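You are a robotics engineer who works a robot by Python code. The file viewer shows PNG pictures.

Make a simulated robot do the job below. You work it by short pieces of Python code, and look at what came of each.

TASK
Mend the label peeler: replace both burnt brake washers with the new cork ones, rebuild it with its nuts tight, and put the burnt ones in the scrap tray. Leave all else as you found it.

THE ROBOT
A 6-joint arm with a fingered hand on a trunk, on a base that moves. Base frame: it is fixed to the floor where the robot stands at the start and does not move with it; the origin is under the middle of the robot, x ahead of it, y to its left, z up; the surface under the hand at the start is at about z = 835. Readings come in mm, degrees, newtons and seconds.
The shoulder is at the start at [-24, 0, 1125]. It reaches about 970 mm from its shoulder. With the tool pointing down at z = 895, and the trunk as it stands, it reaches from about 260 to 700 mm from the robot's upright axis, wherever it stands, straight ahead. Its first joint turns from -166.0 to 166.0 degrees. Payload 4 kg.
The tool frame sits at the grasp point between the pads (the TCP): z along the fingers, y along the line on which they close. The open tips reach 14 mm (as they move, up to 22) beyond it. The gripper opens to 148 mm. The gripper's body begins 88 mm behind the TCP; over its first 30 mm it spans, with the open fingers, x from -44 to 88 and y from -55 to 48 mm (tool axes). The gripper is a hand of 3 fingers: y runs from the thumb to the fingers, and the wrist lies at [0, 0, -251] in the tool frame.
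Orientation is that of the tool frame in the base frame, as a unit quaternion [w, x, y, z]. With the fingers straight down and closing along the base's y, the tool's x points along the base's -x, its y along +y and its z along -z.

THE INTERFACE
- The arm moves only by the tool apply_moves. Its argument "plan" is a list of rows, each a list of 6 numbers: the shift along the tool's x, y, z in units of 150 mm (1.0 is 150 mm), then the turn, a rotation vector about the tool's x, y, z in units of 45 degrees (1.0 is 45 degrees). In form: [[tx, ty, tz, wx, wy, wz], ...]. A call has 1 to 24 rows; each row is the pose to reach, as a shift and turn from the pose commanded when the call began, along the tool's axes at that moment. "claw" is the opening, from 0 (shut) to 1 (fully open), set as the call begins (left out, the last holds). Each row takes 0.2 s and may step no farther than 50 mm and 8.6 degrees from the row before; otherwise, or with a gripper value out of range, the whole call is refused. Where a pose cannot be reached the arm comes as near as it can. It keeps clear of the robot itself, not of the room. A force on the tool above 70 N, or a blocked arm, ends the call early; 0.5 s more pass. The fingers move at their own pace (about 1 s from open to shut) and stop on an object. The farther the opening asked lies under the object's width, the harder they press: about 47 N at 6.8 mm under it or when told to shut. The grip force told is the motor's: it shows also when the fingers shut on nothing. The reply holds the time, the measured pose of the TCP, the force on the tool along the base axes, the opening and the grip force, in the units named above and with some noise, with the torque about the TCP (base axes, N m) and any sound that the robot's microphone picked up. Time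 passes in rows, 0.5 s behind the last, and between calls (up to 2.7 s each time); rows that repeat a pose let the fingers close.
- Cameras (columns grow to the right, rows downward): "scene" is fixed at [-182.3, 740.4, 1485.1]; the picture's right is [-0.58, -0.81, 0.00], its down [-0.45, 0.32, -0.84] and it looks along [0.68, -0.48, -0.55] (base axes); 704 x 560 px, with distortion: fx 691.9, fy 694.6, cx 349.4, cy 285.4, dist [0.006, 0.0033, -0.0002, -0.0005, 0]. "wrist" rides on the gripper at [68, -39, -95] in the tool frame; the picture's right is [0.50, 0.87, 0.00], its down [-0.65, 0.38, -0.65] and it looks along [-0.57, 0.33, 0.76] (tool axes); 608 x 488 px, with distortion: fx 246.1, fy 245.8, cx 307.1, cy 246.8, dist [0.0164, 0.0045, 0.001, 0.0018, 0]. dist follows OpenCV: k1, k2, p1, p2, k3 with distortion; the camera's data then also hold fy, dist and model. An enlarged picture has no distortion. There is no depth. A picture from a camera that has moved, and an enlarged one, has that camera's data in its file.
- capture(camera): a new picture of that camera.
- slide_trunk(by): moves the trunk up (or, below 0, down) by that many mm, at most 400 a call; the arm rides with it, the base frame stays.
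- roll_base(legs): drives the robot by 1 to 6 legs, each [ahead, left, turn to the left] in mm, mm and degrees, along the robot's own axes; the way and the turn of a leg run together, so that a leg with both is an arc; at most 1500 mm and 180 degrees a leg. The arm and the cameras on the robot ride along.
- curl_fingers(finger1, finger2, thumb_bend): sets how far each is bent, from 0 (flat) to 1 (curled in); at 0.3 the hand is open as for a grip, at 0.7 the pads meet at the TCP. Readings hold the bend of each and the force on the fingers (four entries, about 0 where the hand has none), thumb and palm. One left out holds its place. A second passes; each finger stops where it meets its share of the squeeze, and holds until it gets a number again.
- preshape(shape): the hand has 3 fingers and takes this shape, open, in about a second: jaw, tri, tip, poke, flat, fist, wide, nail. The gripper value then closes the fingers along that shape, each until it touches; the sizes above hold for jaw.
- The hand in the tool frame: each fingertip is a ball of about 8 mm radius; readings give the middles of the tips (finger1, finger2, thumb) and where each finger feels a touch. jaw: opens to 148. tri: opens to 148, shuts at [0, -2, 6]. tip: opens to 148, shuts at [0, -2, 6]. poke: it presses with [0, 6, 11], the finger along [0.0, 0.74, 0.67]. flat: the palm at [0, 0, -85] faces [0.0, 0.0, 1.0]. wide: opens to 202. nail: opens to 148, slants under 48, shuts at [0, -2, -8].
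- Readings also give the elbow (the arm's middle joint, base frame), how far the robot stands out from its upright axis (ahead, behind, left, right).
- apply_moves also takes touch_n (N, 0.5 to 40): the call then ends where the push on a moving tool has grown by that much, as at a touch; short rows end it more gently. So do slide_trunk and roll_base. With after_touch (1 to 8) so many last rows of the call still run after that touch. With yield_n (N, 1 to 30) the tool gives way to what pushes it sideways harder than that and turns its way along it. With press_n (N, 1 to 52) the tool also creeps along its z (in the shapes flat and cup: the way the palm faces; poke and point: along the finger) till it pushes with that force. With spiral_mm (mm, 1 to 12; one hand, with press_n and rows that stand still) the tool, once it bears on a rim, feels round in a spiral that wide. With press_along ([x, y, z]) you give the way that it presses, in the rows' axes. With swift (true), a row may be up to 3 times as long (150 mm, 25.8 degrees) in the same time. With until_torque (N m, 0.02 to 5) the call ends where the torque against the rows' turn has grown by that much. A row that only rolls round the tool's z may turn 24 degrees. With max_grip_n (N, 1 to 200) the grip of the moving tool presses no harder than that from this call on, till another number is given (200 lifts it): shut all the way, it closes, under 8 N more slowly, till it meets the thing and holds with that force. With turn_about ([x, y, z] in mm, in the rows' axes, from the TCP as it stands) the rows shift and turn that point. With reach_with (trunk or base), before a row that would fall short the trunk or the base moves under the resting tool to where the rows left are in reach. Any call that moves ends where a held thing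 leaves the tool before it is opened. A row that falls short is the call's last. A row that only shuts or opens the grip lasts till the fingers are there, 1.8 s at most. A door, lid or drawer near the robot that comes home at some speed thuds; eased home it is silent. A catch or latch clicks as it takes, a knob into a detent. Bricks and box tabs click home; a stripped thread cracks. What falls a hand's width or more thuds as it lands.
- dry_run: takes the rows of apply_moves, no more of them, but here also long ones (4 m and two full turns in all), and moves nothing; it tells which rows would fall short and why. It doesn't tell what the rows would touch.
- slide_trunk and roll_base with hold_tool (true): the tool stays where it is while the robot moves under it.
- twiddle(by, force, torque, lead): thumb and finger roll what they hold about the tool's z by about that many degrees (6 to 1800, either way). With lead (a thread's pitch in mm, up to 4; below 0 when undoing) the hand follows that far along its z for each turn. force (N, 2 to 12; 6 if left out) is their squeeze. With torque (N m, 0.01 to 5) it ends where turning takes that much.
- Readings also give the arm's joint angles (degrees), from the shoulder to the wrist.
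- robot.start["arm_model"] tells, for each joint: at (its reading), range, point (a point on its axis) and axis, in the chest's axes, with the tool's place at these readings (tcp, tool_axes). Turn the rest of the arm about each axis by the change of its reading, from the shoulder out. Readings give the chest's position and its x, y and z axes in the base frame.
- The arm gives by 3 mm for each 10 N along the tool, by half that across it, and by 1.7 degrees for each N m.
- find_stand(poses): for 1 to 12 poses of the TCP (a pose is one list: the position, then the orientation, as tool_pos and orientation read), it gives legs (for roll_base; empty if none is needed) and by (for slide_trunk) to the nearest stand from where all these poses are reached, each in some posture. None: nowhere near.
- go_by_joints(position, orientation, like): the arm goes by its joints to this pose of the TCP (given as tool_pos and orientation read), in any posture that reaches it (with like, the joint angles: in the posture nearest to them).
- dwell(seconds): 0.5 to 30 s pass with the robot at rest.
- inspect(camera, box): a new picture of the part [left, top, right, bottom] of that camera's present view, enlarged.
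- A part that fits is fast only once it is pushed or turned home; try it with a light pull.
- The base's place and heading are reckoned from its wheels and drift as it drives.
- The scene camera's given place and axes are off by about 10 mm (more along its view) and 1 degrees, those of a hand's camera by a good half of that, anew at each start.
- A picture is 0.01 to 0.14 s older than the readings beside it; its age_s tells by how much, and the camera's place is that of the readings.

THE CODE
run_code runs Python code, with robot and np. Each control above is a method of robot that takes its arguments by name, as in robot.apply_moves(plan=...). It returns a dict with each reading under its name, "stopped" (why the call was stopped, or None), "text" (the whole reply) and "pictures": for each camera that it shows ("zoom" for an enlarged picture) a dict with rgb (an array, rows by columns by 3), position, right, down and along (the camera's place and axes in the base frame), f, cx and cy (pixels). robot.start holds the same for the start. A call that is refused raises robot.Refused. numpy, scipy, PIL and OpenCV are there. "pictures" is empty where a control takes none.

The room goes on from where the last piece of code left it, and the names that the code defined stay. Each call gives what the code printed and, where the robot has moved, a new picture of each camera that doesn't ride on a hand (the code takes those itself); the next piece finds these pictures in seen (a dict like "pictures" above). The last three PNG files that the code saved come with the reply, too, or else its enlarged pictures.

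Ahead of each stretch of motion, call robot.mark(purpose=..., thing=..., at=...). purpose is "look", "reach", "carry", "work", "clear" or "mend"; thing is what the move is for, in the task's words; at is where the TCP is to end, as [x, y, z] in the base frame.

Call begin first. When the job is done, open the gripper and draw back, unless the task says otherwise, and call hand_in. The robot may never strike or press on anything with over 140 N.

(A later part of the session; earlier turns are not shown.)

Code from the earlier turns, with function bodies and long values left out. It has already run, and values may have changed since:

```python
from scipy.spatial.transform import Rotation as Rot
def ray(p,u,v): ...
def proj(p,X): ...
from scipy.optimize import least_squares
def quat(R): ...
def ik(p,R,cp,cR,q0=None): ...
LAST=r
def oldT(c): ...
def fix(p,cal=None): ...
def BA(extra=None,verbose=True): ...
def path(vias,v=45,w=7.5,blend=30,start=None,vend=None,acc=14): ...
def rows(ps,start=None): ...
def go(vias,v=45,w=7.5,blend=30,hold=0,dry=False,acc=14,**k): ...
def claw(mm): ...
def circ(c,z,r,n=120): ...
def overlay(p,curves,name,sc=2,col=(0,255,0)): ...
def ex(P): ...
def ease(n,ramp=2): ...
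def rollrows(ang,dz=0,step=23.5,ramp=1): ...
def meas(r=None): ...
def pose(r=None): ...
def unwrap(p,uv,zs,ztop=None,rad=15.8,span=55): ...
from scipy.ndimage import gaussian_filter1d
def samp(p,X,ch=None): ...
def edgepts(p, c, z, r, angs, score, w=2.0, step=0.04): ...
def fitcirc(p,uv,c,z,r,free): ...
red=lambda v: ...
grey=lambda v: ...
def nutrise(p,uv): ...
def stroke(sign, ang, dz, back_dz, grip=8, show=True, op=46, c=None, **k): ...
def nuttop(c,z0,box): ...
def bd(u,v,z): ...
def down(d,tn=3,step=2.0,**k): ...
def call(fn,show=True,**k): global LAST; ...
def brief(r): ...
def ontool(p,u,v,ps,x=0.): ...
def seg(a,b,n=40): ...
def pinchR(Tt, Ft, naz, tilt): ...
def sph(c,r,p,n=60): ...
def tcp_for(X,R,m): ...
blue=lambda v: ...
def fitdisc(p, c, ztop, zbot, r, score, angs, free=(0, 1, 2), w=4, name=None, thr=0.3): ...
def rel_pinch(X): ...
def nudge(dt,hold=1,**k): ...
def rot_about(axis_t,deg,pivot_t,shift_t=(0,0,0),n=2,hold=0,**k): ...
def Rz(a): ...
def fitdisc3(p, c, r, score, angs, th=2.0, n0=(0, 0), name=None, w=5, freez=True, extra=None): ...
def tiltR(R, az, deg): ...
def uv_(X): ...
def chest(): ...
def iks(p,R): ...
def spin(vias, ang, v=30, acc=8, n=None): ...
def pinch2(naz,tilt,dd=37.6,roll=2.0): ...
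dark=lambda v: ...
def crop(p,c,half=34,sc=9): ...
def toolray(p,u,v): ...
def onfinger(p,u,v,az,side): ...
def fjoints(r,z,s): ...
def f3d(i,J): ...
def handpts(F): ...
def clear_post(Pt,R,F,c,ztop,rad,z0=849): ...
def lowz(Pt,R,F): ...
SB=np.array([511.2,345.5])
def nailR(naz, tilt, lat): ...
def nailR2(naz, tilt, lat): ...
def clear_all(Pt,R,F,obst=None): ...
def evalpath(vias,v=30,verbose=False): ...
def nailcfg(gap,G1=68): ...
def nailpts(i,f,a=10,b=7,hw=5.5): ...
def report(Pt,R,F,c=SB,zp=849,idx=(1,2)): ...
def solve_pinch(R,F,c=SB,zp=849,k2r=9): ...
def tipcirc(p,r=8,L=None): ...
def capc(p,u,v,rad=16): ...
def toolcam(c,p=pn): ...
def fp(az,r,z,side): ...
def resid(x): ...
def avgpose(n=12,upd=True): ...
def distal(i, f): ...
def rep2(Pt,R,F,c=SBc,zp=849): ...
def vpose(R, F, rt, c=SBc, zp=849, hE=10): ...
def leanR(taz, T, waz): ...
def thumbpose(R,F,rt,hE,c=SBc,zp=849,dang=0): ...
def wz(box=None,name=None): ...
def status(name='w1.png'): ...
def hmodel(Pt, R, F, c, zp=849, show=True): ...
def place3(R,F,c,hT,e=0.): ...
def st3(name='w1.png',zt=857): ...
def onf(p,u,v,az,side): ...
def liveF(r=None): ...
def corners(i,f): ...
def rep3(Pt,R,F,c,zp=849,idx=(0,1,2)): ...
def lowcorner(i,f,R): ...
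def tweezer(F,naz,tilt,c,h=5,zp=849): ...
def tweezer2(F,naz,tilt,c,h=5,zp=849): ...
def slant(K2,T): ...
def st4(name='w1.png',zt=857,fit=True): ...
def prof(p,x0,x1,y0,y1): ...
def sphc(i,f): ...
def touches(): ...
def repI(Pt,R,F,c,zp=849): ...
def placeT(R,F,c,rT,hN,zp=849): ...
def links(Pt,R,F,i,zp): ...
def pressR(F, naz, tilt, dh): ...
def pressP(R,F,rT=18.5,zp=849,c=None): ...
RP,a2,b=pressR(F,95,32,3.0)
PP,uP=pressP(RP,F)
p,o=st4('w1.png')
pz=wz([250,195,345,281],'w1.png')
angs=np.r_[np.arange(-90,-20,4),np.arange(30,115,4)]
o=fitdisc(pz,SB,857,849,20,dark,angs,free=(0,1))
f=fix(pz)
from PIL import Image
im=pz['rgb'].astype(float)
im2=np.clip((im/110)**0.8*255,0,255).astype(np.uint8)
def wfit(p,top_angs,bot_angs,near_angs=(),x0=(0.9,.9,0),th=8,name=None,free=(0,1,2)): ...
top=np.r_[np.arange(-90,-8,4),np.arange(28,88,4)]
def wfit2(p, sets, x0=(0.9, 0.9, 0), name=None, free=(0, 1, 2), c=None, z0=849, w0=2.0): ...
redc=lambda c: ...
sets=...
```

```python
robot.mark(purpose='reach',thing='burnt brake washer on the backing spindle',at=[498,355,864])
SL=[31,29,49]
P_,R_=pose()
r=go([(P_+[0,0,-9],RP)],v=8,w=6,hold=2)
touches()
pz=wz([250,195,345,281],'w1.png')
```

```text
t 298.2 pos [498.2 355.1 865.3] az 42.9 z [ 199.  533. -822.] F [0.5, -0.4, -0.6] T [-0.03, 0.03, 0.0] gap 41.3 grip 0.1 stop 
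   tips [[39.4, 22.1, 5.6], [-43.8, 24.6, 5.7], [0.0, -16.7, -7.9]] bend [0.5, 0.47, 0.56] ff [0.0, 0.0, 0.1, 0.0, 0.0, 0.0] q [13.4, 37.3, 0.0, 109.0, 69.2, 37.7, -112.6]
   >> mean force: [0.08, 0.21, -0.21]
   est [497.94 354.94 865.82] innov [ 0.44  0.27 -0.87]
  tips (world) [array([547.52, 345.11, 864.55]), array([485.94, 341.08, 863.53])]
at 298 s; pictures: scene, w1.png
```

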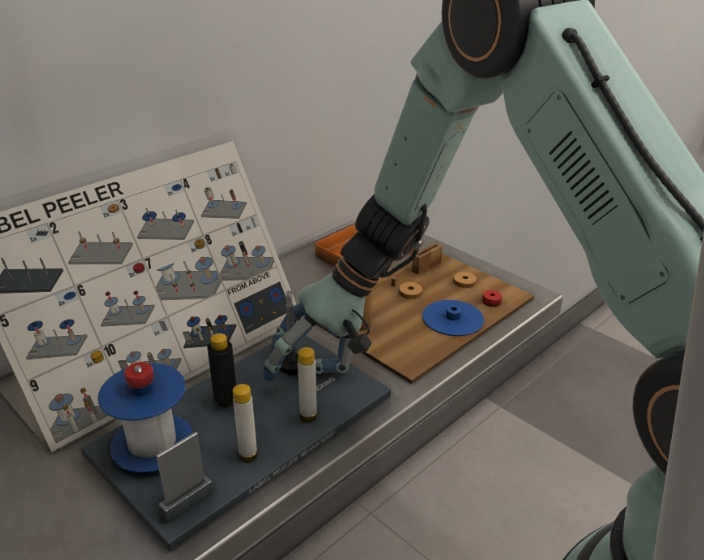

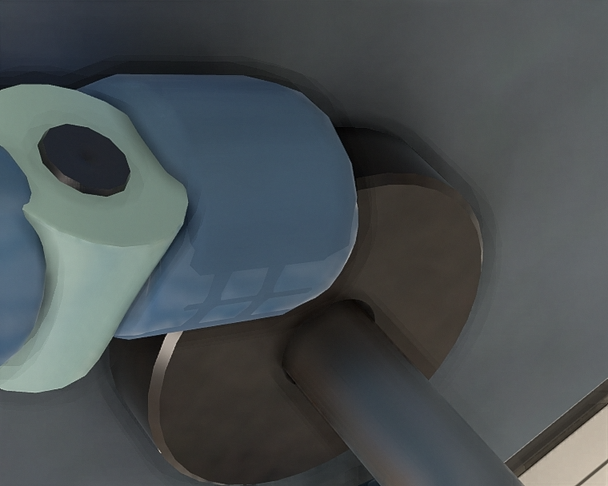

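```python
pz=wz([260,210,335,290],'w1.png')
im=pz['rgb'].astype(float);im2=np.clip((im/100)**0.8*255,0,255).astype(np.uint8)
print(im.shape)
Image.fromarray(im2).resize((im.shape[1]*2,im.shape[0]*2),Image.BICUBIC).save('w2.png')
print(LAST.get('touch'))
```

```text
(486, 608, 3)
None
at 298 s; pictures: w1.png, w2.png
```

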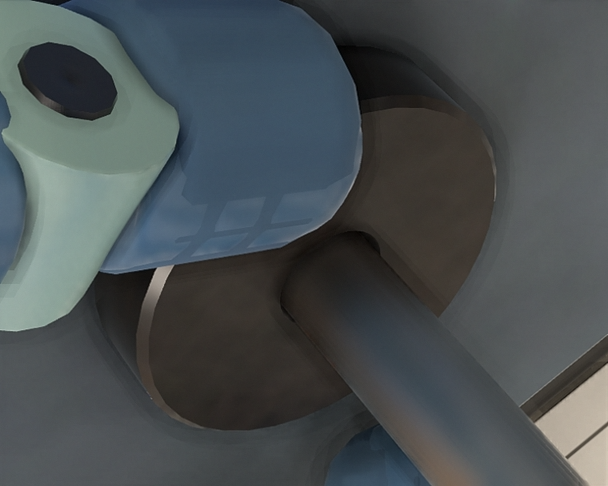

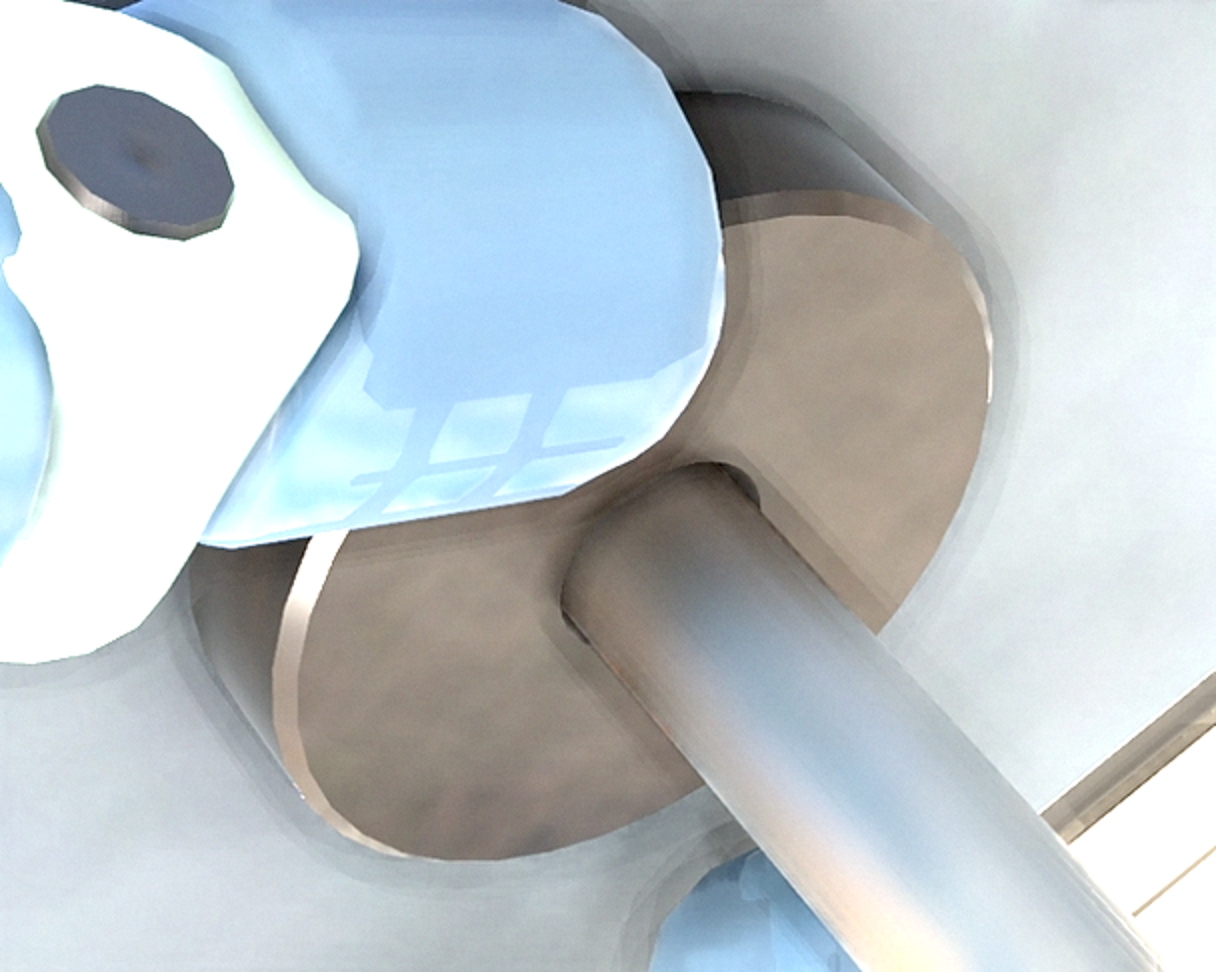

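```python
T_=[(724,227),(770,217),(820,214),(870,221),(915,238),(975,470),(945,540),(900,607),(880,633),(690,793),(630,826),(560,849),(480,860),(350,531),(325,580),(305,635),(297,700),(303,760)]
C_=[(722,200),(770,191),(820,190),(870,198),(912,215),(312,537),(290,590),(275,650),(273,720),(283,765)]
B_=[(680,92),(720,91),(760,97),(800,112),(192,560),(191,600),(198,640)]
H_=[(720,462),(748,473),(760,495),(562,600),(570,628),(588,642)]
f=fix(pz);o=f['position']
Ds=[np.array([ray(f,u/2-.25,v/2-.25)[1] for u,v in S]) for S in (T_,C_,B_,H_)]
def res(y,tilt=False):
    n=Rot.from_rotvec(np.radians([y[7],y[8],0])).as_matrix()[:,2] if len(y)>7 else np.array([0,0,1.])
    c=np.r_[SB+y[:2],857+y[2]];out=[]
    for D,r_,h_ in zip(Ds,(20-y[3],20,20,y[6]),(0,-y[4],-y[5],0)):
        t=((c-o)@n+h_)/(D@n);X=o+D*t[:,None]-c-h_*n;out.append(np.linalg.norm(X,axis=1)-r_)
    return np.concatenate(out)
s=least_squares(res,[0,0,0,1,1,7,5.5]);print(s.x,np.std(s.fun));s1=s
s=least_squares(res,[0,0,0,1,1,7,5.5,0,0]);print(s.x,np.std(s.fun))
P_,R_=pose();rep3(P_,R_,liveF(),SB+s1.x[:2],zp=849+s1.x[2])
```

```text
[0.9  0.93 1.89 0.82 0.82 8.95 5.55] 0.07909754463562724
[0.98 0.96 1.86 0.74 0.94 9.03 5.56 0.11 0.32] 0.07202196929298665
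  f1 T h 30.7 r 56.4 ball gap 34.9 | low corner h 21.5 r 61.2 az 121 | upper h 24.8 r 58.9 | knuckle h 39.9
  f2 T h 14.0 r 35.5 ball gap 8.6 | low corner h 3.7 r 36.9 az 0 | upper h 9.2 r 39.2 | knuckle h 19.1
  f3 T h 12.6 r 26.7 ball gap 0.1 | low corner h 5.9 r 19.1 az -174 | upper h 8.0 r 26.6 | knuckle h 4.0
   {'f1': 29.8, 'f2': 22.8, 'f3': 14.0, 'palm': 6.1, 'cam': 88.5}
at 298 s; pictures: none, as the robot has not moved
```

```python
P_,R_=pose()
ps=[(P_+np.r_[uP*min(1.0,.4*(i+1)),-(i+1)*0.9],RP) for i in range(8)]
r=call('apply_moves',plan=rows(ps),touch_n=2)
touches()
pz=wz([260,210,345,300],'w1.png')
```

```text
t 300.3 pos [495.7 354.1 861.8] az 43.0 z [ 202.  531. -823.] F [0.2, 0.8, 2.1] T [0.03, -0.09, 0.03] gap 41.3 grip 1.0 stop stopped in row 8: the force on the tool changed by as much as was asked; the commanded pos
   tips [[39.4, 22.1, 5.6], [-43.8, 24.6, 5.7], [0.0, -16.7, -7.9]] bend [0.5, 0.47, 0.56] ff [0.0, 2.7, 0.0, 0.0, 0.0, 0.0] q [13.5, 37.6, 0.0, 109.3, 70.1, 37.5, -113.9]
   >> touch: [-, [-47.1, 20.9, 15.1], -]
   est [495.7 354.1 861.8] innov None
  touch 1 from tip (world) [  2.1    0.81 -10.39] at [547.39 345.11 850.36]
  tips (world) [array([545.29, 344.3 , 860.75]), array([483.72, 340.23, 859.49])]
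at 300 s; pictures: scene, w1.png
```

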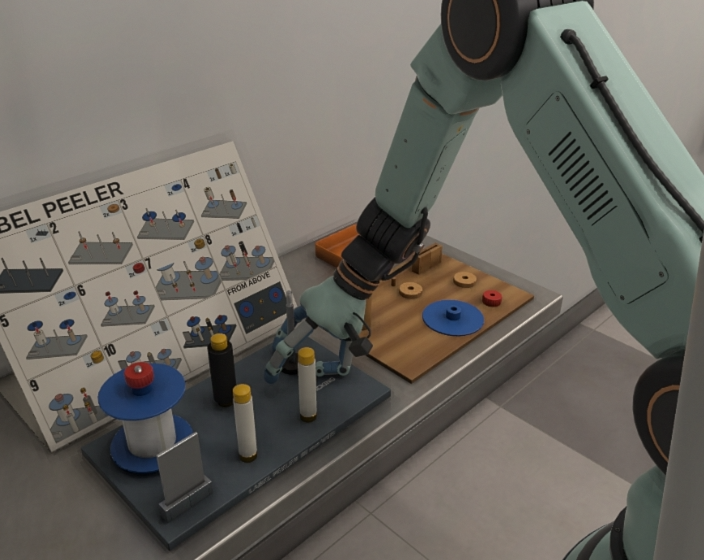

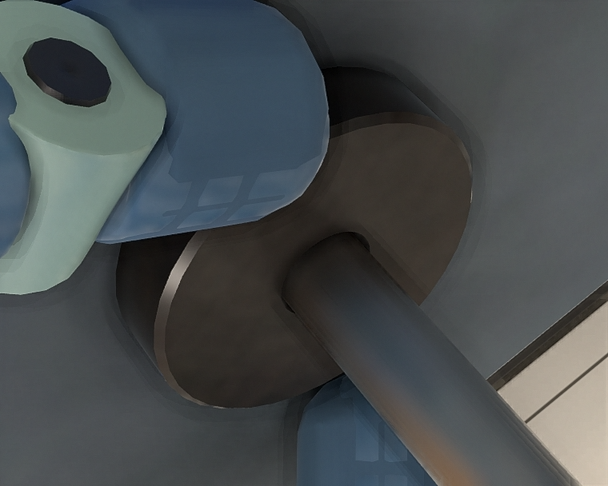

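```python
def edge3(p,c,Q,r_,h_,a,sc,w,sgn=1):
    f=fix(p);u=Q@[np.cos(np.radians(a)),np.sin(np.radians(a)),0];rr=np.arange(r_-w,r_+w,.03);X=c+np.outer(rr,u)+h_*Q[:,2]
    s=gaussian_filter1d(sgn*sc(samp(p,X)),3,order=1,mode='nearest');k=np.argmin(s);return np.r_[proj(f,X[k])[0],-s[k]]
def wfit3(p,c0,sets,tilt=False,name=None,n0=(0,0),w0=2.0):
    f=fix(p);o=f['position'];x=np.r_[c0,n0].astype(float);fr=[0,1,2]+([3,4] if tilt else []);H,W_=p['rgb'].shape[:2]
    Qf=lambda x:Rot.from_rotvec(np.radians([x[3],x[4],0])).as_matrix()
    for it in range(4):
        E=[];
        for angs,r_,h_,sc,sg,it0 in sets:
            if it<it0: continue
            for a in angs:
                e=edge3(p,x[:3],Qf(x),r_,h_,a,sc,w0 if it==0 else (.8 if it==1 else .5),sg)
                if 3<e[0]<W_-3 and 3<e[1]<H-3: E.append(np.r_[e,r_,h_])
        E=np.array(E);D=np.array([ray(f,u,v)[1] for u,v in E[:,:2]])
        def res(y):
            w=x.copy();w[fr]=y;n=Qf(w)[:,2];t=((w[:3]-o)@n+E[:,4])/(D@n);X=o+D*t[:,None]-w[:3]-np.outer(E[:,4],n);return np.linalg.norm(X,axis=1)-E[:,3]
        s=least_squares(res,x[fr],loss='cauchy',f_scale=.12);x[fr]=s.x
    if name: overlay(p,[circ([0,0],h_,r_)@Qf(x).T+x[:3] for r_,h_ in ((19.2,0),(20,-.8),(20,-9))],name,sc=1)
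    return x,np.median(abs(s.fun)).round(3),len(E)
A=np.arange
SETS=[(np.r_[A(-62,-8,3),A(26,62,3)],19.2,0,dark,1,0),(np.r_[A(118,165,3),A(-140,-112,3)],20,-9,dark,1,0),(np.r_[A(116,150,3),A(-150,-108,3)],20,-.8,redc,1,2)]
x=wfit3(pz,np.r_[SB,858.5],SETS,name='w2.png');print(x)
print(wfit3(pz,x[0][:3],SETS,tilt=True))
def repW(x,th=9.8):
    P_,R_=pose();n=Rot.from_rotvec(np.radians([x[3],x[4],0])).as_matrix()[:,2];F=liveF()
    def rh(X): d=X-x[:3];h=d@n;v=d-h*n;return 'r %.1f h %.1f az %.0f'%(np.linalg.norm(v),h,np.degrees(np.arctan2(v[1],v[0])))
    for i in range(3):
        T,K,N=corners(i,F[i]);N=sorted(N,key=lambda v:(R_@v)[2]);T=np.array(LAST['fingertips'][i])
        print('  f%d T'%(i+1),rh(P_+R_@T),'| corner',rh(P_+R_@N[0]),'| other',rh(P_+R_@N[1]))
    for i,t in enumerate(LAST.get('touch',[]) or []):
        if t is not None and not isinstance(t,str): print('  touch f%d'%(i+1),rh(P_+R_@np.array(t)),'from tip',R_@(np.array(t)-LAST['fingertips'][i]))
repW(x[0])
```

```text
(array([511.6 , 346.35, 858.43,   0.  ,   0.  ]), np.float64(0.05), 82)
(array([511.48, 346.32, 858.52,   0.11,   0.17]), np.float64(0.041), 82)
  f1 T r 56.9 h 18.8 az 123 | corner r 61.5 h 9.8 az 122 | other r 58.9 h 13.1 az 114
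  f2 T r 33.7 h 2.3 az -3 | corner r 35.2 h -7.6 az -1 | other r 37.4 h -2.2 az 11
  f3 T r 28.5 h 1.1 az -168 | corner r 20.9 h -5.7 az -172 | other r 28.1 h -3.6 az 174
  touch f2 r 35.8 h -8.1 az -2 from tip [  2.1    0.81 -10.39]
at 300 s; pictures: w2.png
```

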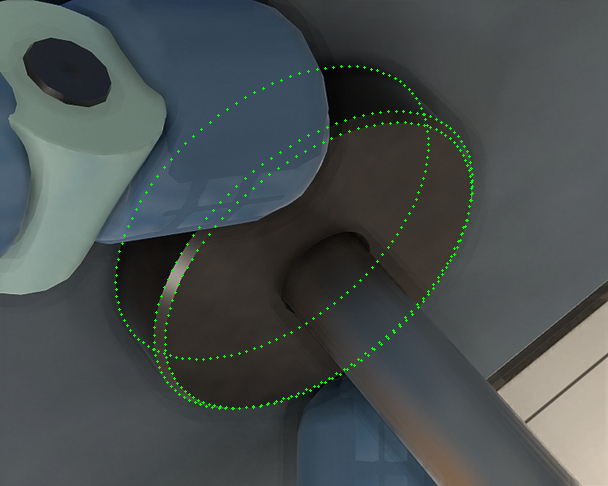

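```python
print(LAST['stopped'])
P_,R_=pose()
r=call('apply_moves',plan=rows([(P_+[1.3,1.8,0.3],R_)]*2))
touches()
r=call('curl_fingers',finger1=0.5,finger2=0.535)
touches()
def lookW(c0,tilt=True,box=[260,205,345,295],n0=(0,0)):
    global pz
    pz=wz(box);x=wfit3(pz,c0,SETS,tilt=tilt,name='w2.png',n0=n0);print(x);repW(x[0]);return x[0]
xW=lookW(x[0][:3])
```

```text
stopped in row 8: the force on the tool changed by as much as was asked; the commanded pose now lies on the row's line, as far along as the tool got
t 301.1 pos [496.7 356.1 862. ] az 42.9 z [ 202.  528. -825.] F [-1.0, -0.9, 1.1] T [-0.01, 0.0, 0.02] gap 41.1 grip 0.0 stop 
   tips [[39.4, 22.1, 5.6], [-44.5, 27.7, 5.6], [0.2, -15.8, -8.6]] bend [0.5, 0.46, 0.56] ff [0.0, 0.0, 0.0, 0.0, 0.1, 0.1] q [13.2, 37.7, 0.0, 109.2, 70.1, 37.3, -113.5]
   est [496.88 355.98 862.06] innov [-0.3  0.2 -0.1]
  tips (world) [array([548.9 , 347.45, 862.54]), array([485.15, 342.39, 860.88])]
t 302.3 pos [497.  356.2 862.4] az 42.8 z [ 205.  531. -822.] F [0.8, 0.1, 2.8] T [-0.02, -0.11, -0.04] gap 41.2 grip 1.0 stop 
   tips [[39.4, 22.1, 5.6], [-37.1, 22.2, 6.0], [-0.4, -16.3, -8.6]] bend [0.5, 0.51, 0.56] ff [0.0, 2.3, 0.0, 0.0, 0.0, 0.1] q [13.2, 37.7, 0.0, 109.1, 70.0, 37.4, -113.5]
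   >> mean force: [-0.54, 0.13, 1.28]
   >> touch: [-, [-39.0, 18.5, 15.3], -]
   est [496.93 356.07 862.2 ] innov [0.12 0.22 0.34]
  touch 1 from tip (world) [  1.02   1.61 -10.01] at [541.03 350.71 851.06]
  tips (world) [array([540.  , 349.09, 861.07]), array([485.33, 341.83, 860.6 ])]
(array([510.96, 346.27, 858.27,   0.17,   0.43]), np.float64(0.05), 82)
  f1 T r 57.8 h 19.0 az 120 | corner r 62.3 h 9.9 az 120 | other r 60.2 h 13.3 az 112
  f2 T r 29.2 h 3.0 az 6 | corner r 30.6 h -7.6 az 6 | other r 33.8 h -2.2 az 19
  f3 T r 26.0 h 2.2 az -170 | corner r 18.7 h -4.5 az -177 | other r 26.5 h -2.5 az 169
  touch f2 r 30.4 h -7.0 az 8 from tip [  1.02   1.61 -10.01]
at 302 s; pictures: scene, w2.png
```

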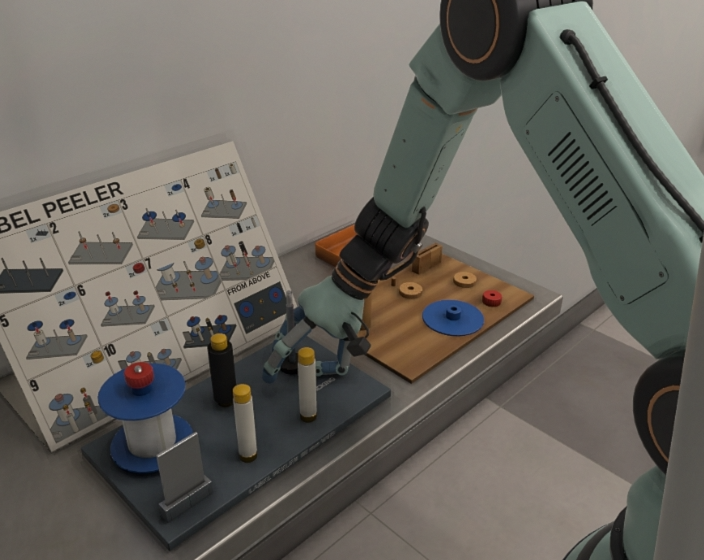

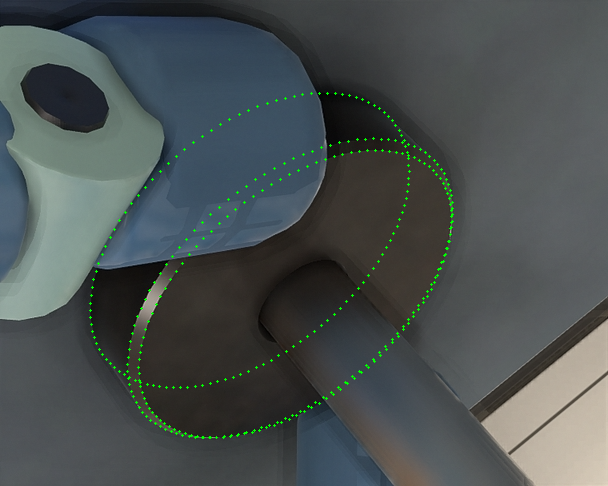

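```python
r=call('curl_fingers',finger1=0.5,finger2=0.56)
xW=lookW(xW[:3])
```

```text
t 303.2 pos [498.2 354.9 863.1] az 42.9 z [ 205.  531. -822.] F [0.7, -1.3, 5.5] T [-0.06, -0.18, -0.01] gap 41.2 grip 2.0 stop 
   tips [[39.4, 22.1, 5.6], [-35.1, 21.9, 7.0], [-0.4, -16.3, -8.6]] bend [0.5, 0.52, 0.56] ff [0.1, 3.8, 0.1, 0.0, 0.1, 0.0] q [13.2, 37.6, 0.0, 109.2, 70.2, 37.3, -113.7]
   >> mean force: [0.55, -0.73, 3.52]
   >> touch: [-, [-37.7, 16.8, 16.4], -]
   est [496.93 356.07 862.2 ] innov [ 1.27 -1.17  0.9 ]
(array([511.17, 346.72, 857.93,   0.15,   0.29]), np.float64(0.045), 82)
  f1 T r 57.5 h 19.4 az 120 | corner r 62.0 h 10.3 az 120 | other r 59.8 h 13.7 az 112
  f2 T r 27.6 h 2.7 az 8 | corner r 28.8 h -8.3 az 7 | other r 32.2 h -2.9 az 21
  f3 T r 26.3 h 2.6 az -169 | corner r 19.0 h -4.1 az -176 | other r 26.6 h -2.1 az 170
  touch f2 r 28.4 h -8.3 az 9 from tip [  0.7    0.42 -10.98]
at 303 s; pictures: scene, w2.png
```

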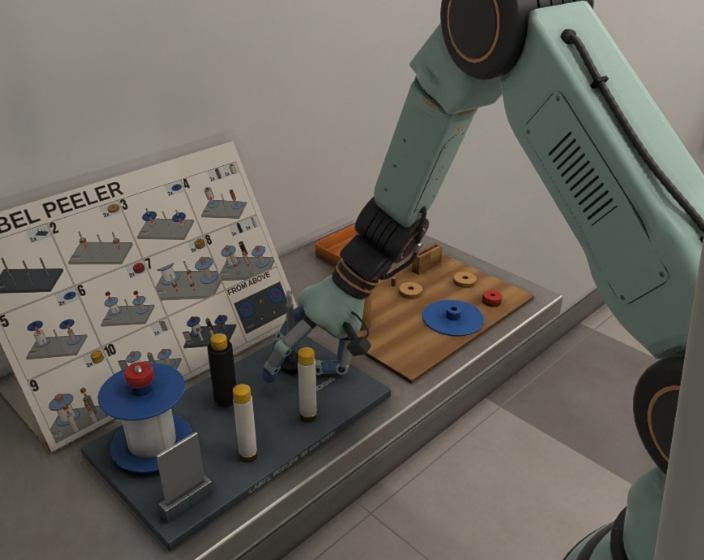

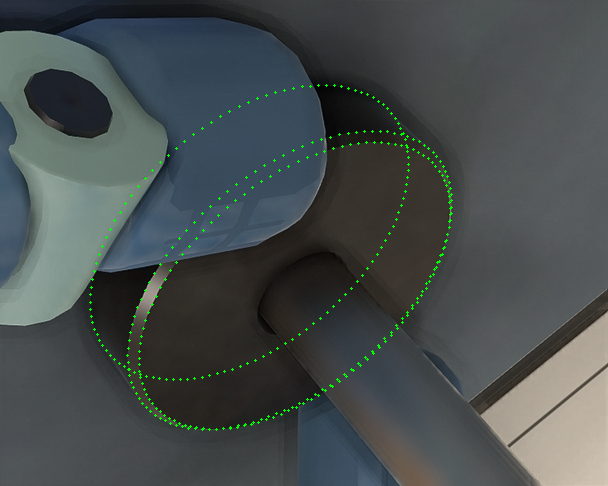

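```python
P_,R_=pose()
r=call('apply_moves',plan=rows([(P_+[0,-0.8,1.1],R_)]))
r=call('curl_fingers',finger1=0.5,finger2=0.555)
xW=lookW(xW[:3])
```

```text
t 303.9 pos [498.7 355.7 863.1] az 42.7 z [ 202.  534. -821.] F [0.4, 0.5, 1.6] T [0.0, -0.06, -0.01] gap 41.2 grip 1.1 stop 
   tips [[39.4, 22.1, 5.6], [-34.1, 19.7, 6.5], [-0.4, -16.3, -8.6]] bend [0.5, 0.53, 0.56] ff [0.0, 1.9, 0.0, 0.1, 0.0, 0.0] q [13.3, 37.5, 0.0, 109.1, 69.8, 37.5, -113.2]
   >> touch: [-, [-37.3, 15.9, 16.0], -]
   est [498.17 355.57 863.16] innov [ 1.77  0.43 -0.2 ]
t 304.8 pos [498.5 355.7 862.8] az 43.0 z [ 200.  531. -824.] F [-0.9, -0.2, 1.2] T [0.02, -0.09, -0.01] gap 41.2 grip 0.2 stop 
   tips [[39.4, 22.1, 5.6], [-31.5, 19.0, 5.8], [-0.4, -16.3, -8.6]] bend [0.5, 0.55, 0.56] ff [0.0, 1.3, 0.2, 0.0, 0.0, 0.0] q [13.3, 37.6, 0.0, 109.0, 69.6, 37.6, -113.0]
   >> mean force: [0.23, 0.06, 1.64]
   >> touch: [-, [-32.7, 13.7, 15.3], -]
   est [498.3  355.62 863.02] innov [ 0.33  0.13 -0.36]
(array([512.53, 347.58, 857.95,  -1.78,   1.78]), np.float64(0.121), 82)
  f1 T r 56.1 h 21.1 az 122 | corner r 60.7 h 12.1 az 121 | other r 58.3 h 15.8 az 113
  f2 T r 22.6 h 4.3 az 6 | corner r 24.3 h -6.3 az 8 | other r 27.7 h -0.6 az 23
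  f3 T r 26.7 h 2.5 az -166 | corner r 19.0 h -3.8 az -172 | other r 26.4 h -1.8 az 173
  touch f2 r 22.7 h -6.5 az 10 from tip [ -0.48   1.24 -10.86]
at 305 s; pictures: scene, w2.png
```

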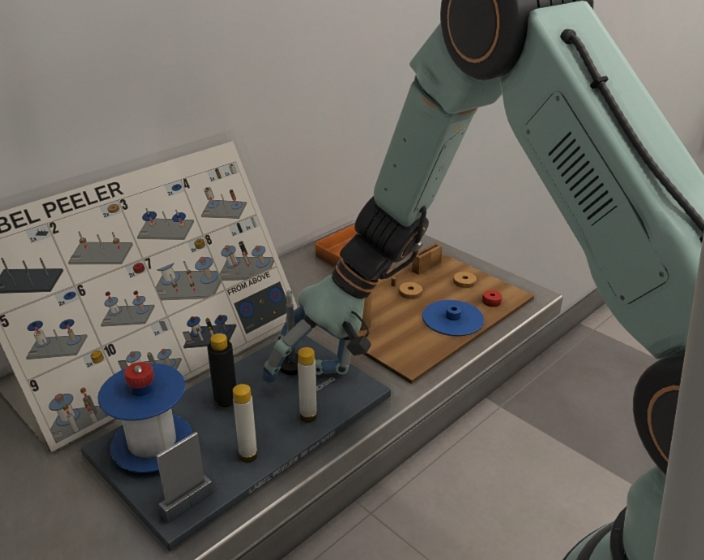

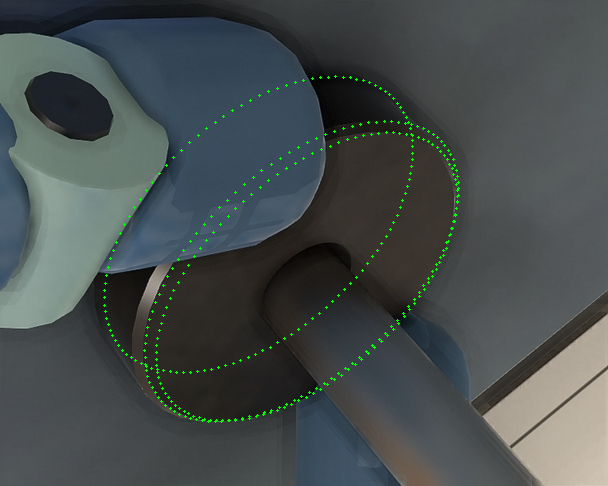

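```python
def enh(p,name='w2.png',g=100):
    im=p['rgb'].astype(float);im2=np.clip((im/g)**0.8*255,0,255).astype(np.uint8)
    Image.fromarray(im2).resize((im.shape[1]*2,im.shape[0]*2),Image.BICUBIC).save(name)
enh(pz)
SETS2=[(np.r_[A(-70,-20,3),A(40,66,3)],19.2,0,dark,1,0),(np.r_[A(118,165,3),A(-140,-112,3)],20,-9,dark,1,0),(np.r_[A(116,150,3),A(-150,-108,3)],20,-.8,redc,1,2)]
x=wfit3(pz,np.r_[511.5,346.6,858.3],SETS2,tilt=True,name='w1.png');print(x);repW(x[0])
```

```text
(array([511.89, 346.97, 858.05,  -0.68,   0.86]), np.float64(0.069), 78)
  f1 T r 56.4 h 20.6 az 121 | corner r 61.0 h 11.5 az 120 | other r 58.8 h 15.0 az 112
  f2 T r 23.4 h 3.8 az 8 | corner r 24.9 h -6.8 az 8 | other r 28.5 h -1.3 az 24
  f3 T r 25.8 h 2.9 az -167 | corner r 18.4 h -3.6 az -174 | other r 25.9 h -1.6 az 171
  touch f2 r 23.3 h -7.0 az 11 from tip [ -0.48   1.24 -10.86]
at 305 s; pictures: w2.png, w1.png
```

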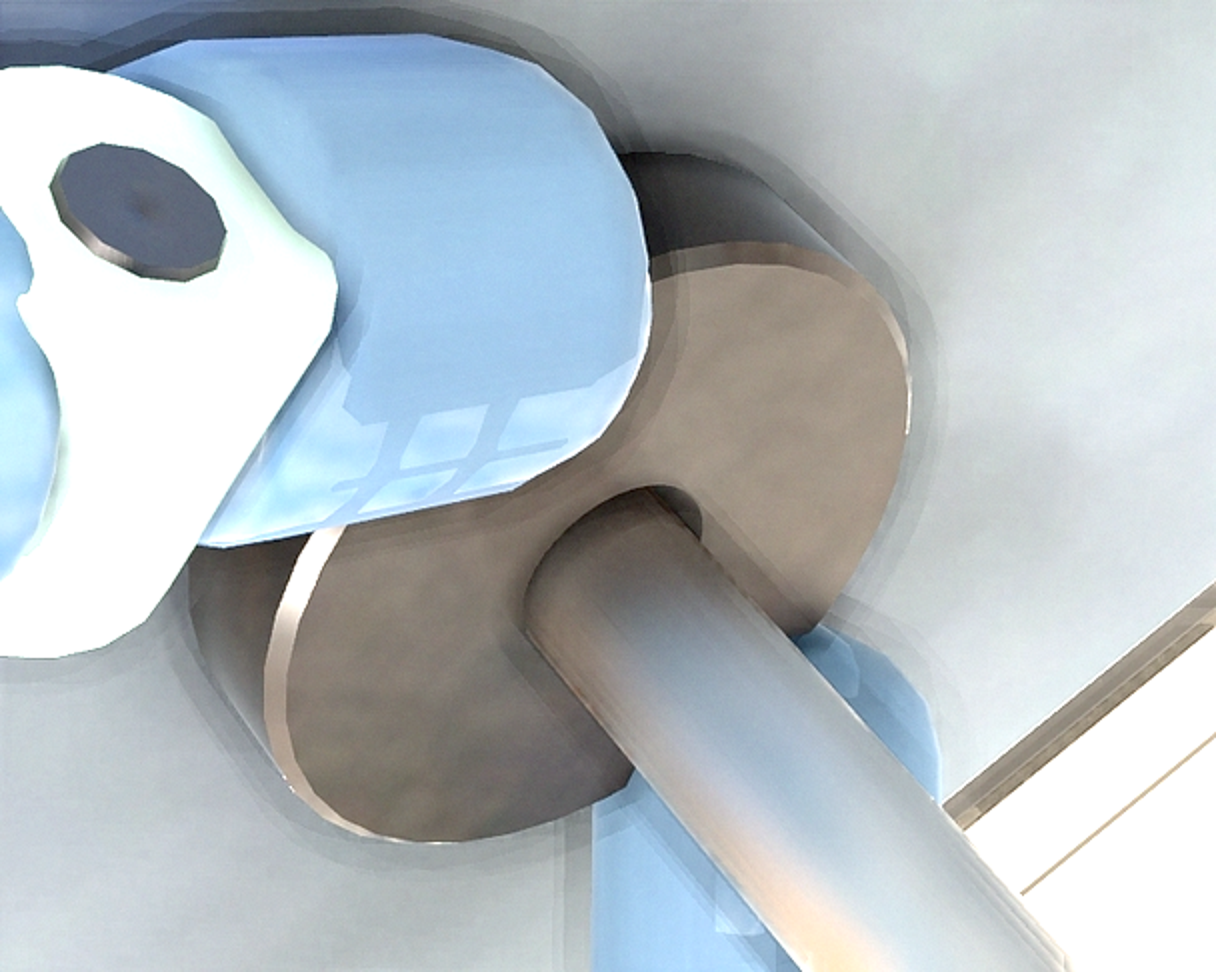

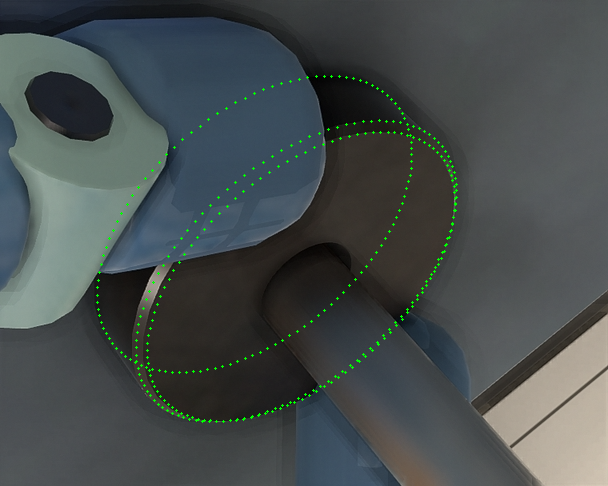

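```python
r=call('curl_fingers',finger1=0.5,finger2=0.578)
SETS=SETS2
xW=lookW(x[0][:3]);enh(pz,'w1.png')
```

```text
t 306.1 pos [498.7 355.7 863.2] az 43.0 z [ 202.  530. -824.] F [-0.8, -1.0, 4.7] T [-0.01, -0.06, 0.01] gap 41.7 grip 0.1 stop 
   tips [[39.4, 22.1, 5.6], [-28.5, 16.2, 6.1], [-0.4, -16.3, -8.6]] bend [0.5, 0.57, 0.56] ff [0.0, 0.0, 0.0, 0.0, 0.1, 0.0] q [13.3, 37.5, 0.0, 109.0, 69.6, 37.6, -113.0]
   >> mean force: [0.03, -0.03, 2.36]
   est [498.46 355.65 863.09] innov [0.4  0.08 0.18]
(array([512.61, 347.34, 857.46,  -1.77,   1.72]), np.float64(0.104), 78)
  f1 T r 56.3 h 21.7 az 122 | corner r 60.9 h 12.7 az 121 | other r 58.5 h 16.3 az 113
  f2 T r 18.9 h 3.7 az 10 | corner r 20.9 h -6.3 az 13 | other r 24.9 h -0.7 az 29
  f3 T r 26.5 h 3.1 az -167 | corner r 18.9 h -3.2 az -173 | other r 26.3 h -1.2 az 172
at 306 s; pictures: scene, w2.png, w1.png
```

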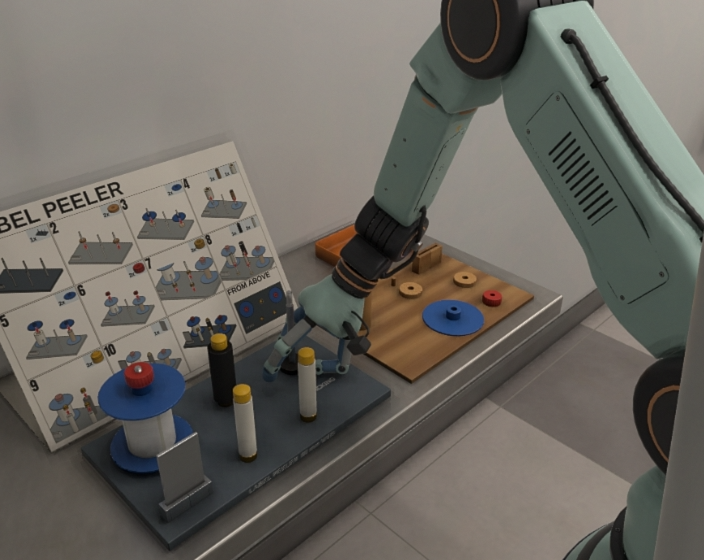

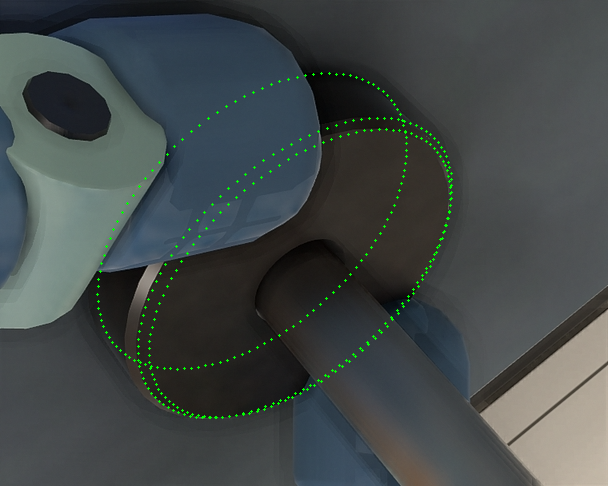

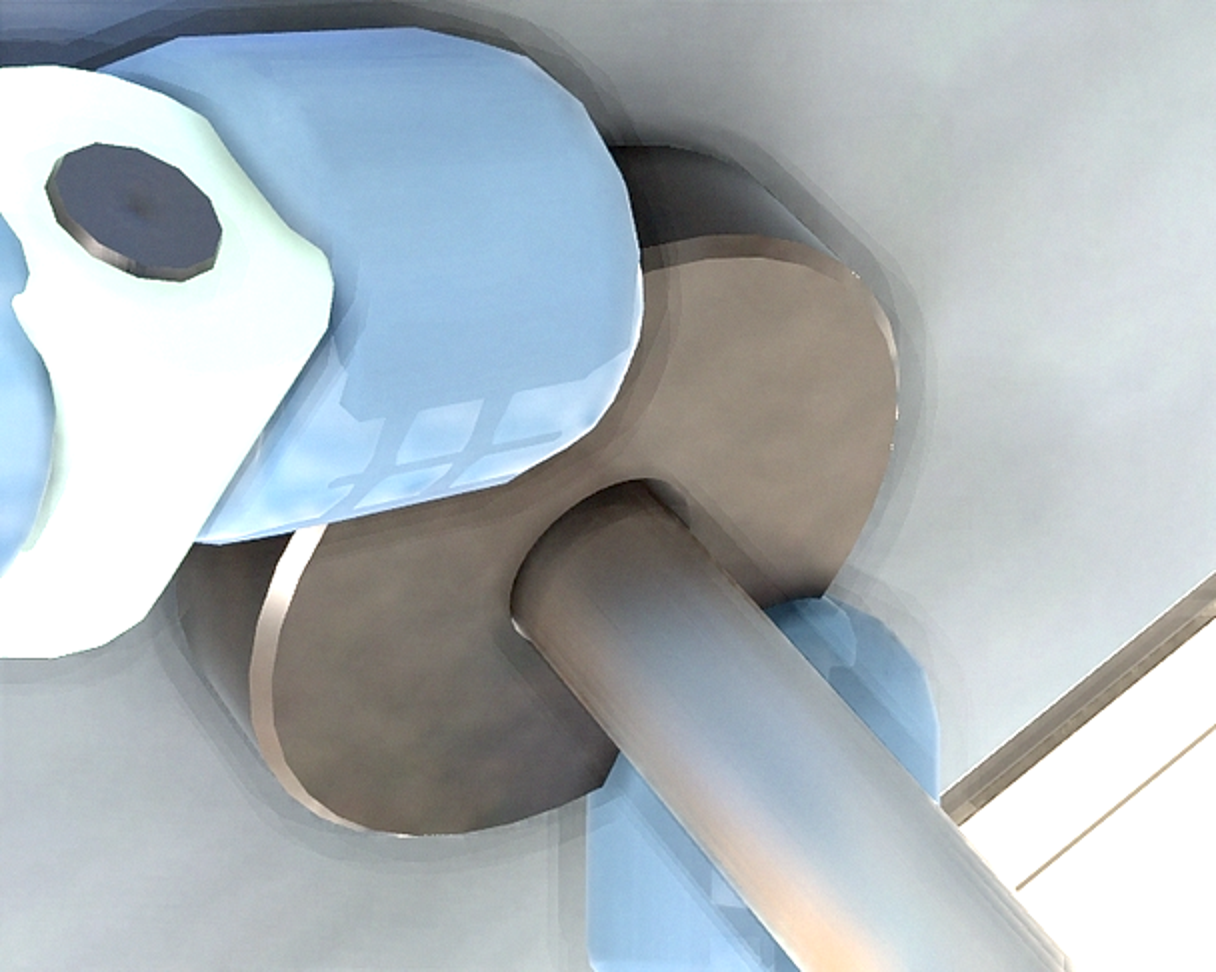

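```python
for i in range(5):
    r=call('dwell',show=False,seconds=0.5)
    P_,R_=pose()
    print(r['clock'],'F',r['contact_force'],r['mean force'],'T',r['torque'],'ff',r['finger forces'],'tips',r['fingertips'][1:],'touch',r.get('touch'))
    repW(xW) if r.get('touch') else None
pz=wz([260,205,345,295]);enh(pz,'w1.png')
```

```text
306.7 F [1.0, 0.1, 0.9] [0.2, -0.43, 2.58] T [0.01, -0.02, 0.0] ff [0.0, 1.5, 0.1, 0.0, 0.6, 0.1] tips [[-27.6, 17.9, 6.6], [-0.4, -16.3, -8.6]] touch [None, [-27.7, 15.1, 8.2], [-4.1, -15.3, 0.8]]
  f1 T r 56.3 h 21.7 az 122 | corner r 60.9 h 12.7 az 121 | other r 58.5 h 16.3 az 113
  f2 T r 19.7 h 4.4 az 15 | corner r 21.1 h -6.7 az 13 | other r 25.2 h -1.1 az 30
  f3 T r 26.5 h 3.1 az -167 | corner r 18.9 h -3.2 az -173 | other r 26.3 h -1.2 az 172
  touch f2 r 18.3 h 1.6 az 13 from tip [-1.34 -0.84 -2.81]
  touch f3 r 20.4 h -4.6 az -173 from tip [ 5.32  3.28 -8.  ]
307.2 F [1.1, 0.9, 2.7] [-0.52, -0.55, 2.88] T [-0.02, -0.1, 0.05] ff [0.0, 2.6, 0.0, 0.0, 0.6, 0.0] tips [[-28.6, 16.2, 5.8], [-0.4, -16.3, -8.6]] touch [None, [-27.8, 14.0, 9.1], [-4.4, -15.9, 0.4]]
  f1 T r 56.3 h 21.7 az 122 | corner r 60.9 h 12.7 az 121 | other r 58.5 h 16.3 az 113
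  f2 T r 18.9 h 3.9 az 9 | corner r 20.8 h -6.1 az 12 | other r 24.9 h -0.4 az 29
  f3 T r 26.5 h 3.1 az -167 | corner r 18.9 h -3.2 az -173 | other r 26.3 h -1.2 az 172
  touch f2 r 17.9 h 0.2 az 13 from tip [-1.31  0.97 -3.7 ]
  touch f3 r 20.8 h -4.7 az -171 from tip [ 5.09  2.53 -8.05]
307.8 F [-1.3, -1.8, 6.0] [0.13, -0.62, 2.94] T [-0.05, -0.1, -0.05] ff [0.0, 2.1, 0.1, 0.0, 1.0, 0.1] tips [[-28.6, 16.2, 5.8], [-0.4, -16.3, -8.6]] touch [None, [-28.3, 13.8, 7.0], [-3.7, -15.2, 1.4]]
  f1 T r 56.3 h 21.7 az 122 | corner r 60.9 h 12.7 az 121 | other r 58.5 h 16.3 az 113
  f2 T r 18.9 h 3.9 az 9 | corner r 20.8 h -6.1 az 12 | other r 24.9 h -0.4 az 29
  f3 T r 26.5 h 3.1 az -167 | corner r 18.9 h -3.2 az -173 | other r 26.3 h -1.2 az 172
  touch f2 r 17.4 h 1.7 az 8 from tip [-1.48 -0.57 -2.19]
  touch f3 r 20.5 h -5.0 az -175 from tip [ 5.2   3.9  -8.36]
308.4 F [-0.6, 0.2, 3.6] [0.16, -0.2, 2.79] T [-0.03, -0.1, -0.06] ff [0.0, 2.5, 0.0, 0.1, 1.4, 0.1] tips [[-27.0, 17.1, 7.1], [-0.4, -16.3, -8.6]] touch [None, [-27.5, 14.1, 8.8], [-4.4, -14.8, 1.2]]
  f1 T r 56.3 h 21.7 az 122 | corner r 60.9 h 12.7 az 121 | other r 58.5 h 16.3 az 113
  f2 T r 19.0 h 3.7 az 16 | corner r 20.5 h -7.2 az 15 | other r 24.8 h -1.5 az 32
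  f3 T r 26.5 h 3.1 az -167 | corner r 18.9 h -3.2 az -173 | other r 26.3 h -1.2 az 172
  touch f2 r 17.7 h 0.6 az 13 from tip [-1.15 -1.15 -3.08]
  touch f3 r 19.8 h -4.8 az -174 from tip [ 5.94  3.6  -8.13]
308.9 F [-1.1, -1.8, 5.4] [0.22, -0.14, 3.38] T [-0.07, -0.16, -0.06] ff [0.0, 0.0, 0.0, 0.1, 0.0, 0.0] tips [[-28.9, 16.7, 6.2], [-0.4, -16.3, -8.6]] touch None
at 309 s; pictures: scene, w1.png
```

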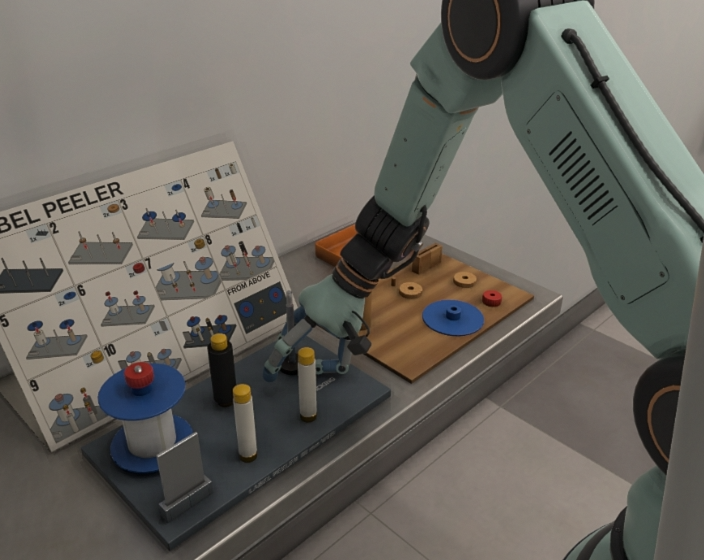

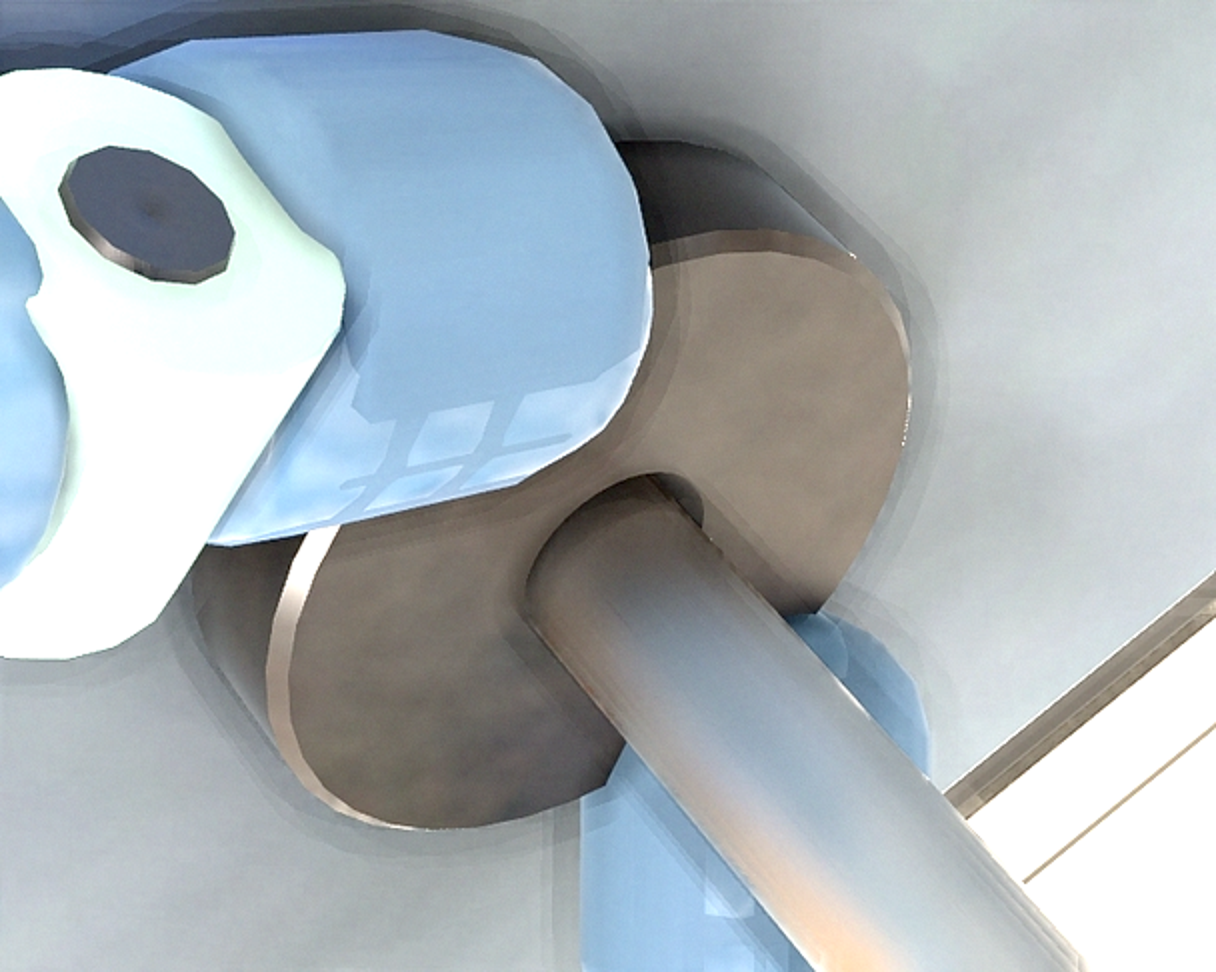

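```python
r=call('curl_fingers',finger1=0.5,finger2=0.56)
xW=lookW(np.r_[511.5,346.6,858.3],tilt=False);enh(pz,'w1.png')
```

```text
t 310.2 pos [498.2 355.5 864.5] az 42.8 z [ 201.  531. -823.] F [0.6, 0.0, 0.8] T [0.02, -0.01, 0.0] gap 41.3 grip 0.6 stop 
   tips [[39.4, 22.1, 5.6], [-29.1, 17.9, 6.4], [-0.4, -16.3, -8.6]] bend [0.5, 0.56, 0.57] ff [0.1, 0.9, 0.0, 0.0, 0.5, 0.0] q [13.3, 37.5, 0.0, 109.1, 69.7, 37.5, -113.1]
   >> mean force: [0.05, -0.41, 2.16]
   >> touch: [-, [-29.5, 13.8, 9.1], [-4.0, -14.7, 0.9]]
   est [498.28 355.55 864.08] innov [-0.26 -0.15  1.41]
(array([512.34, 347.37, 858.68,   0.  ,   0.  ]), np.float64(0.038), 78)
  f1 T r 56.3 h 20.8 az 121 | corner r 60.9 h 11.8 az 121 | other r 58.6 h 15.1 az 112
  f2 T r 20.7 h 3.3 az 11 | corner r 22.0 h -7.5 az 11 | other r 26.0 h -2.1 az 27
  f3 T r 26.4 h 3.8 az -167 | corner r 19.0 h -2.8 az -172 | other r 26.3 h -0.8 az 172
  touch f2 r 18.9 h -1.2 az 8 from tip [-1.71 -1.19 -4.46]
  touch f3 r 20.2 h -3.9 az -173 from tip [ 5.63  3.74 -7.75]
at 310 s; pictures: scene, w2.png, w1.png
```

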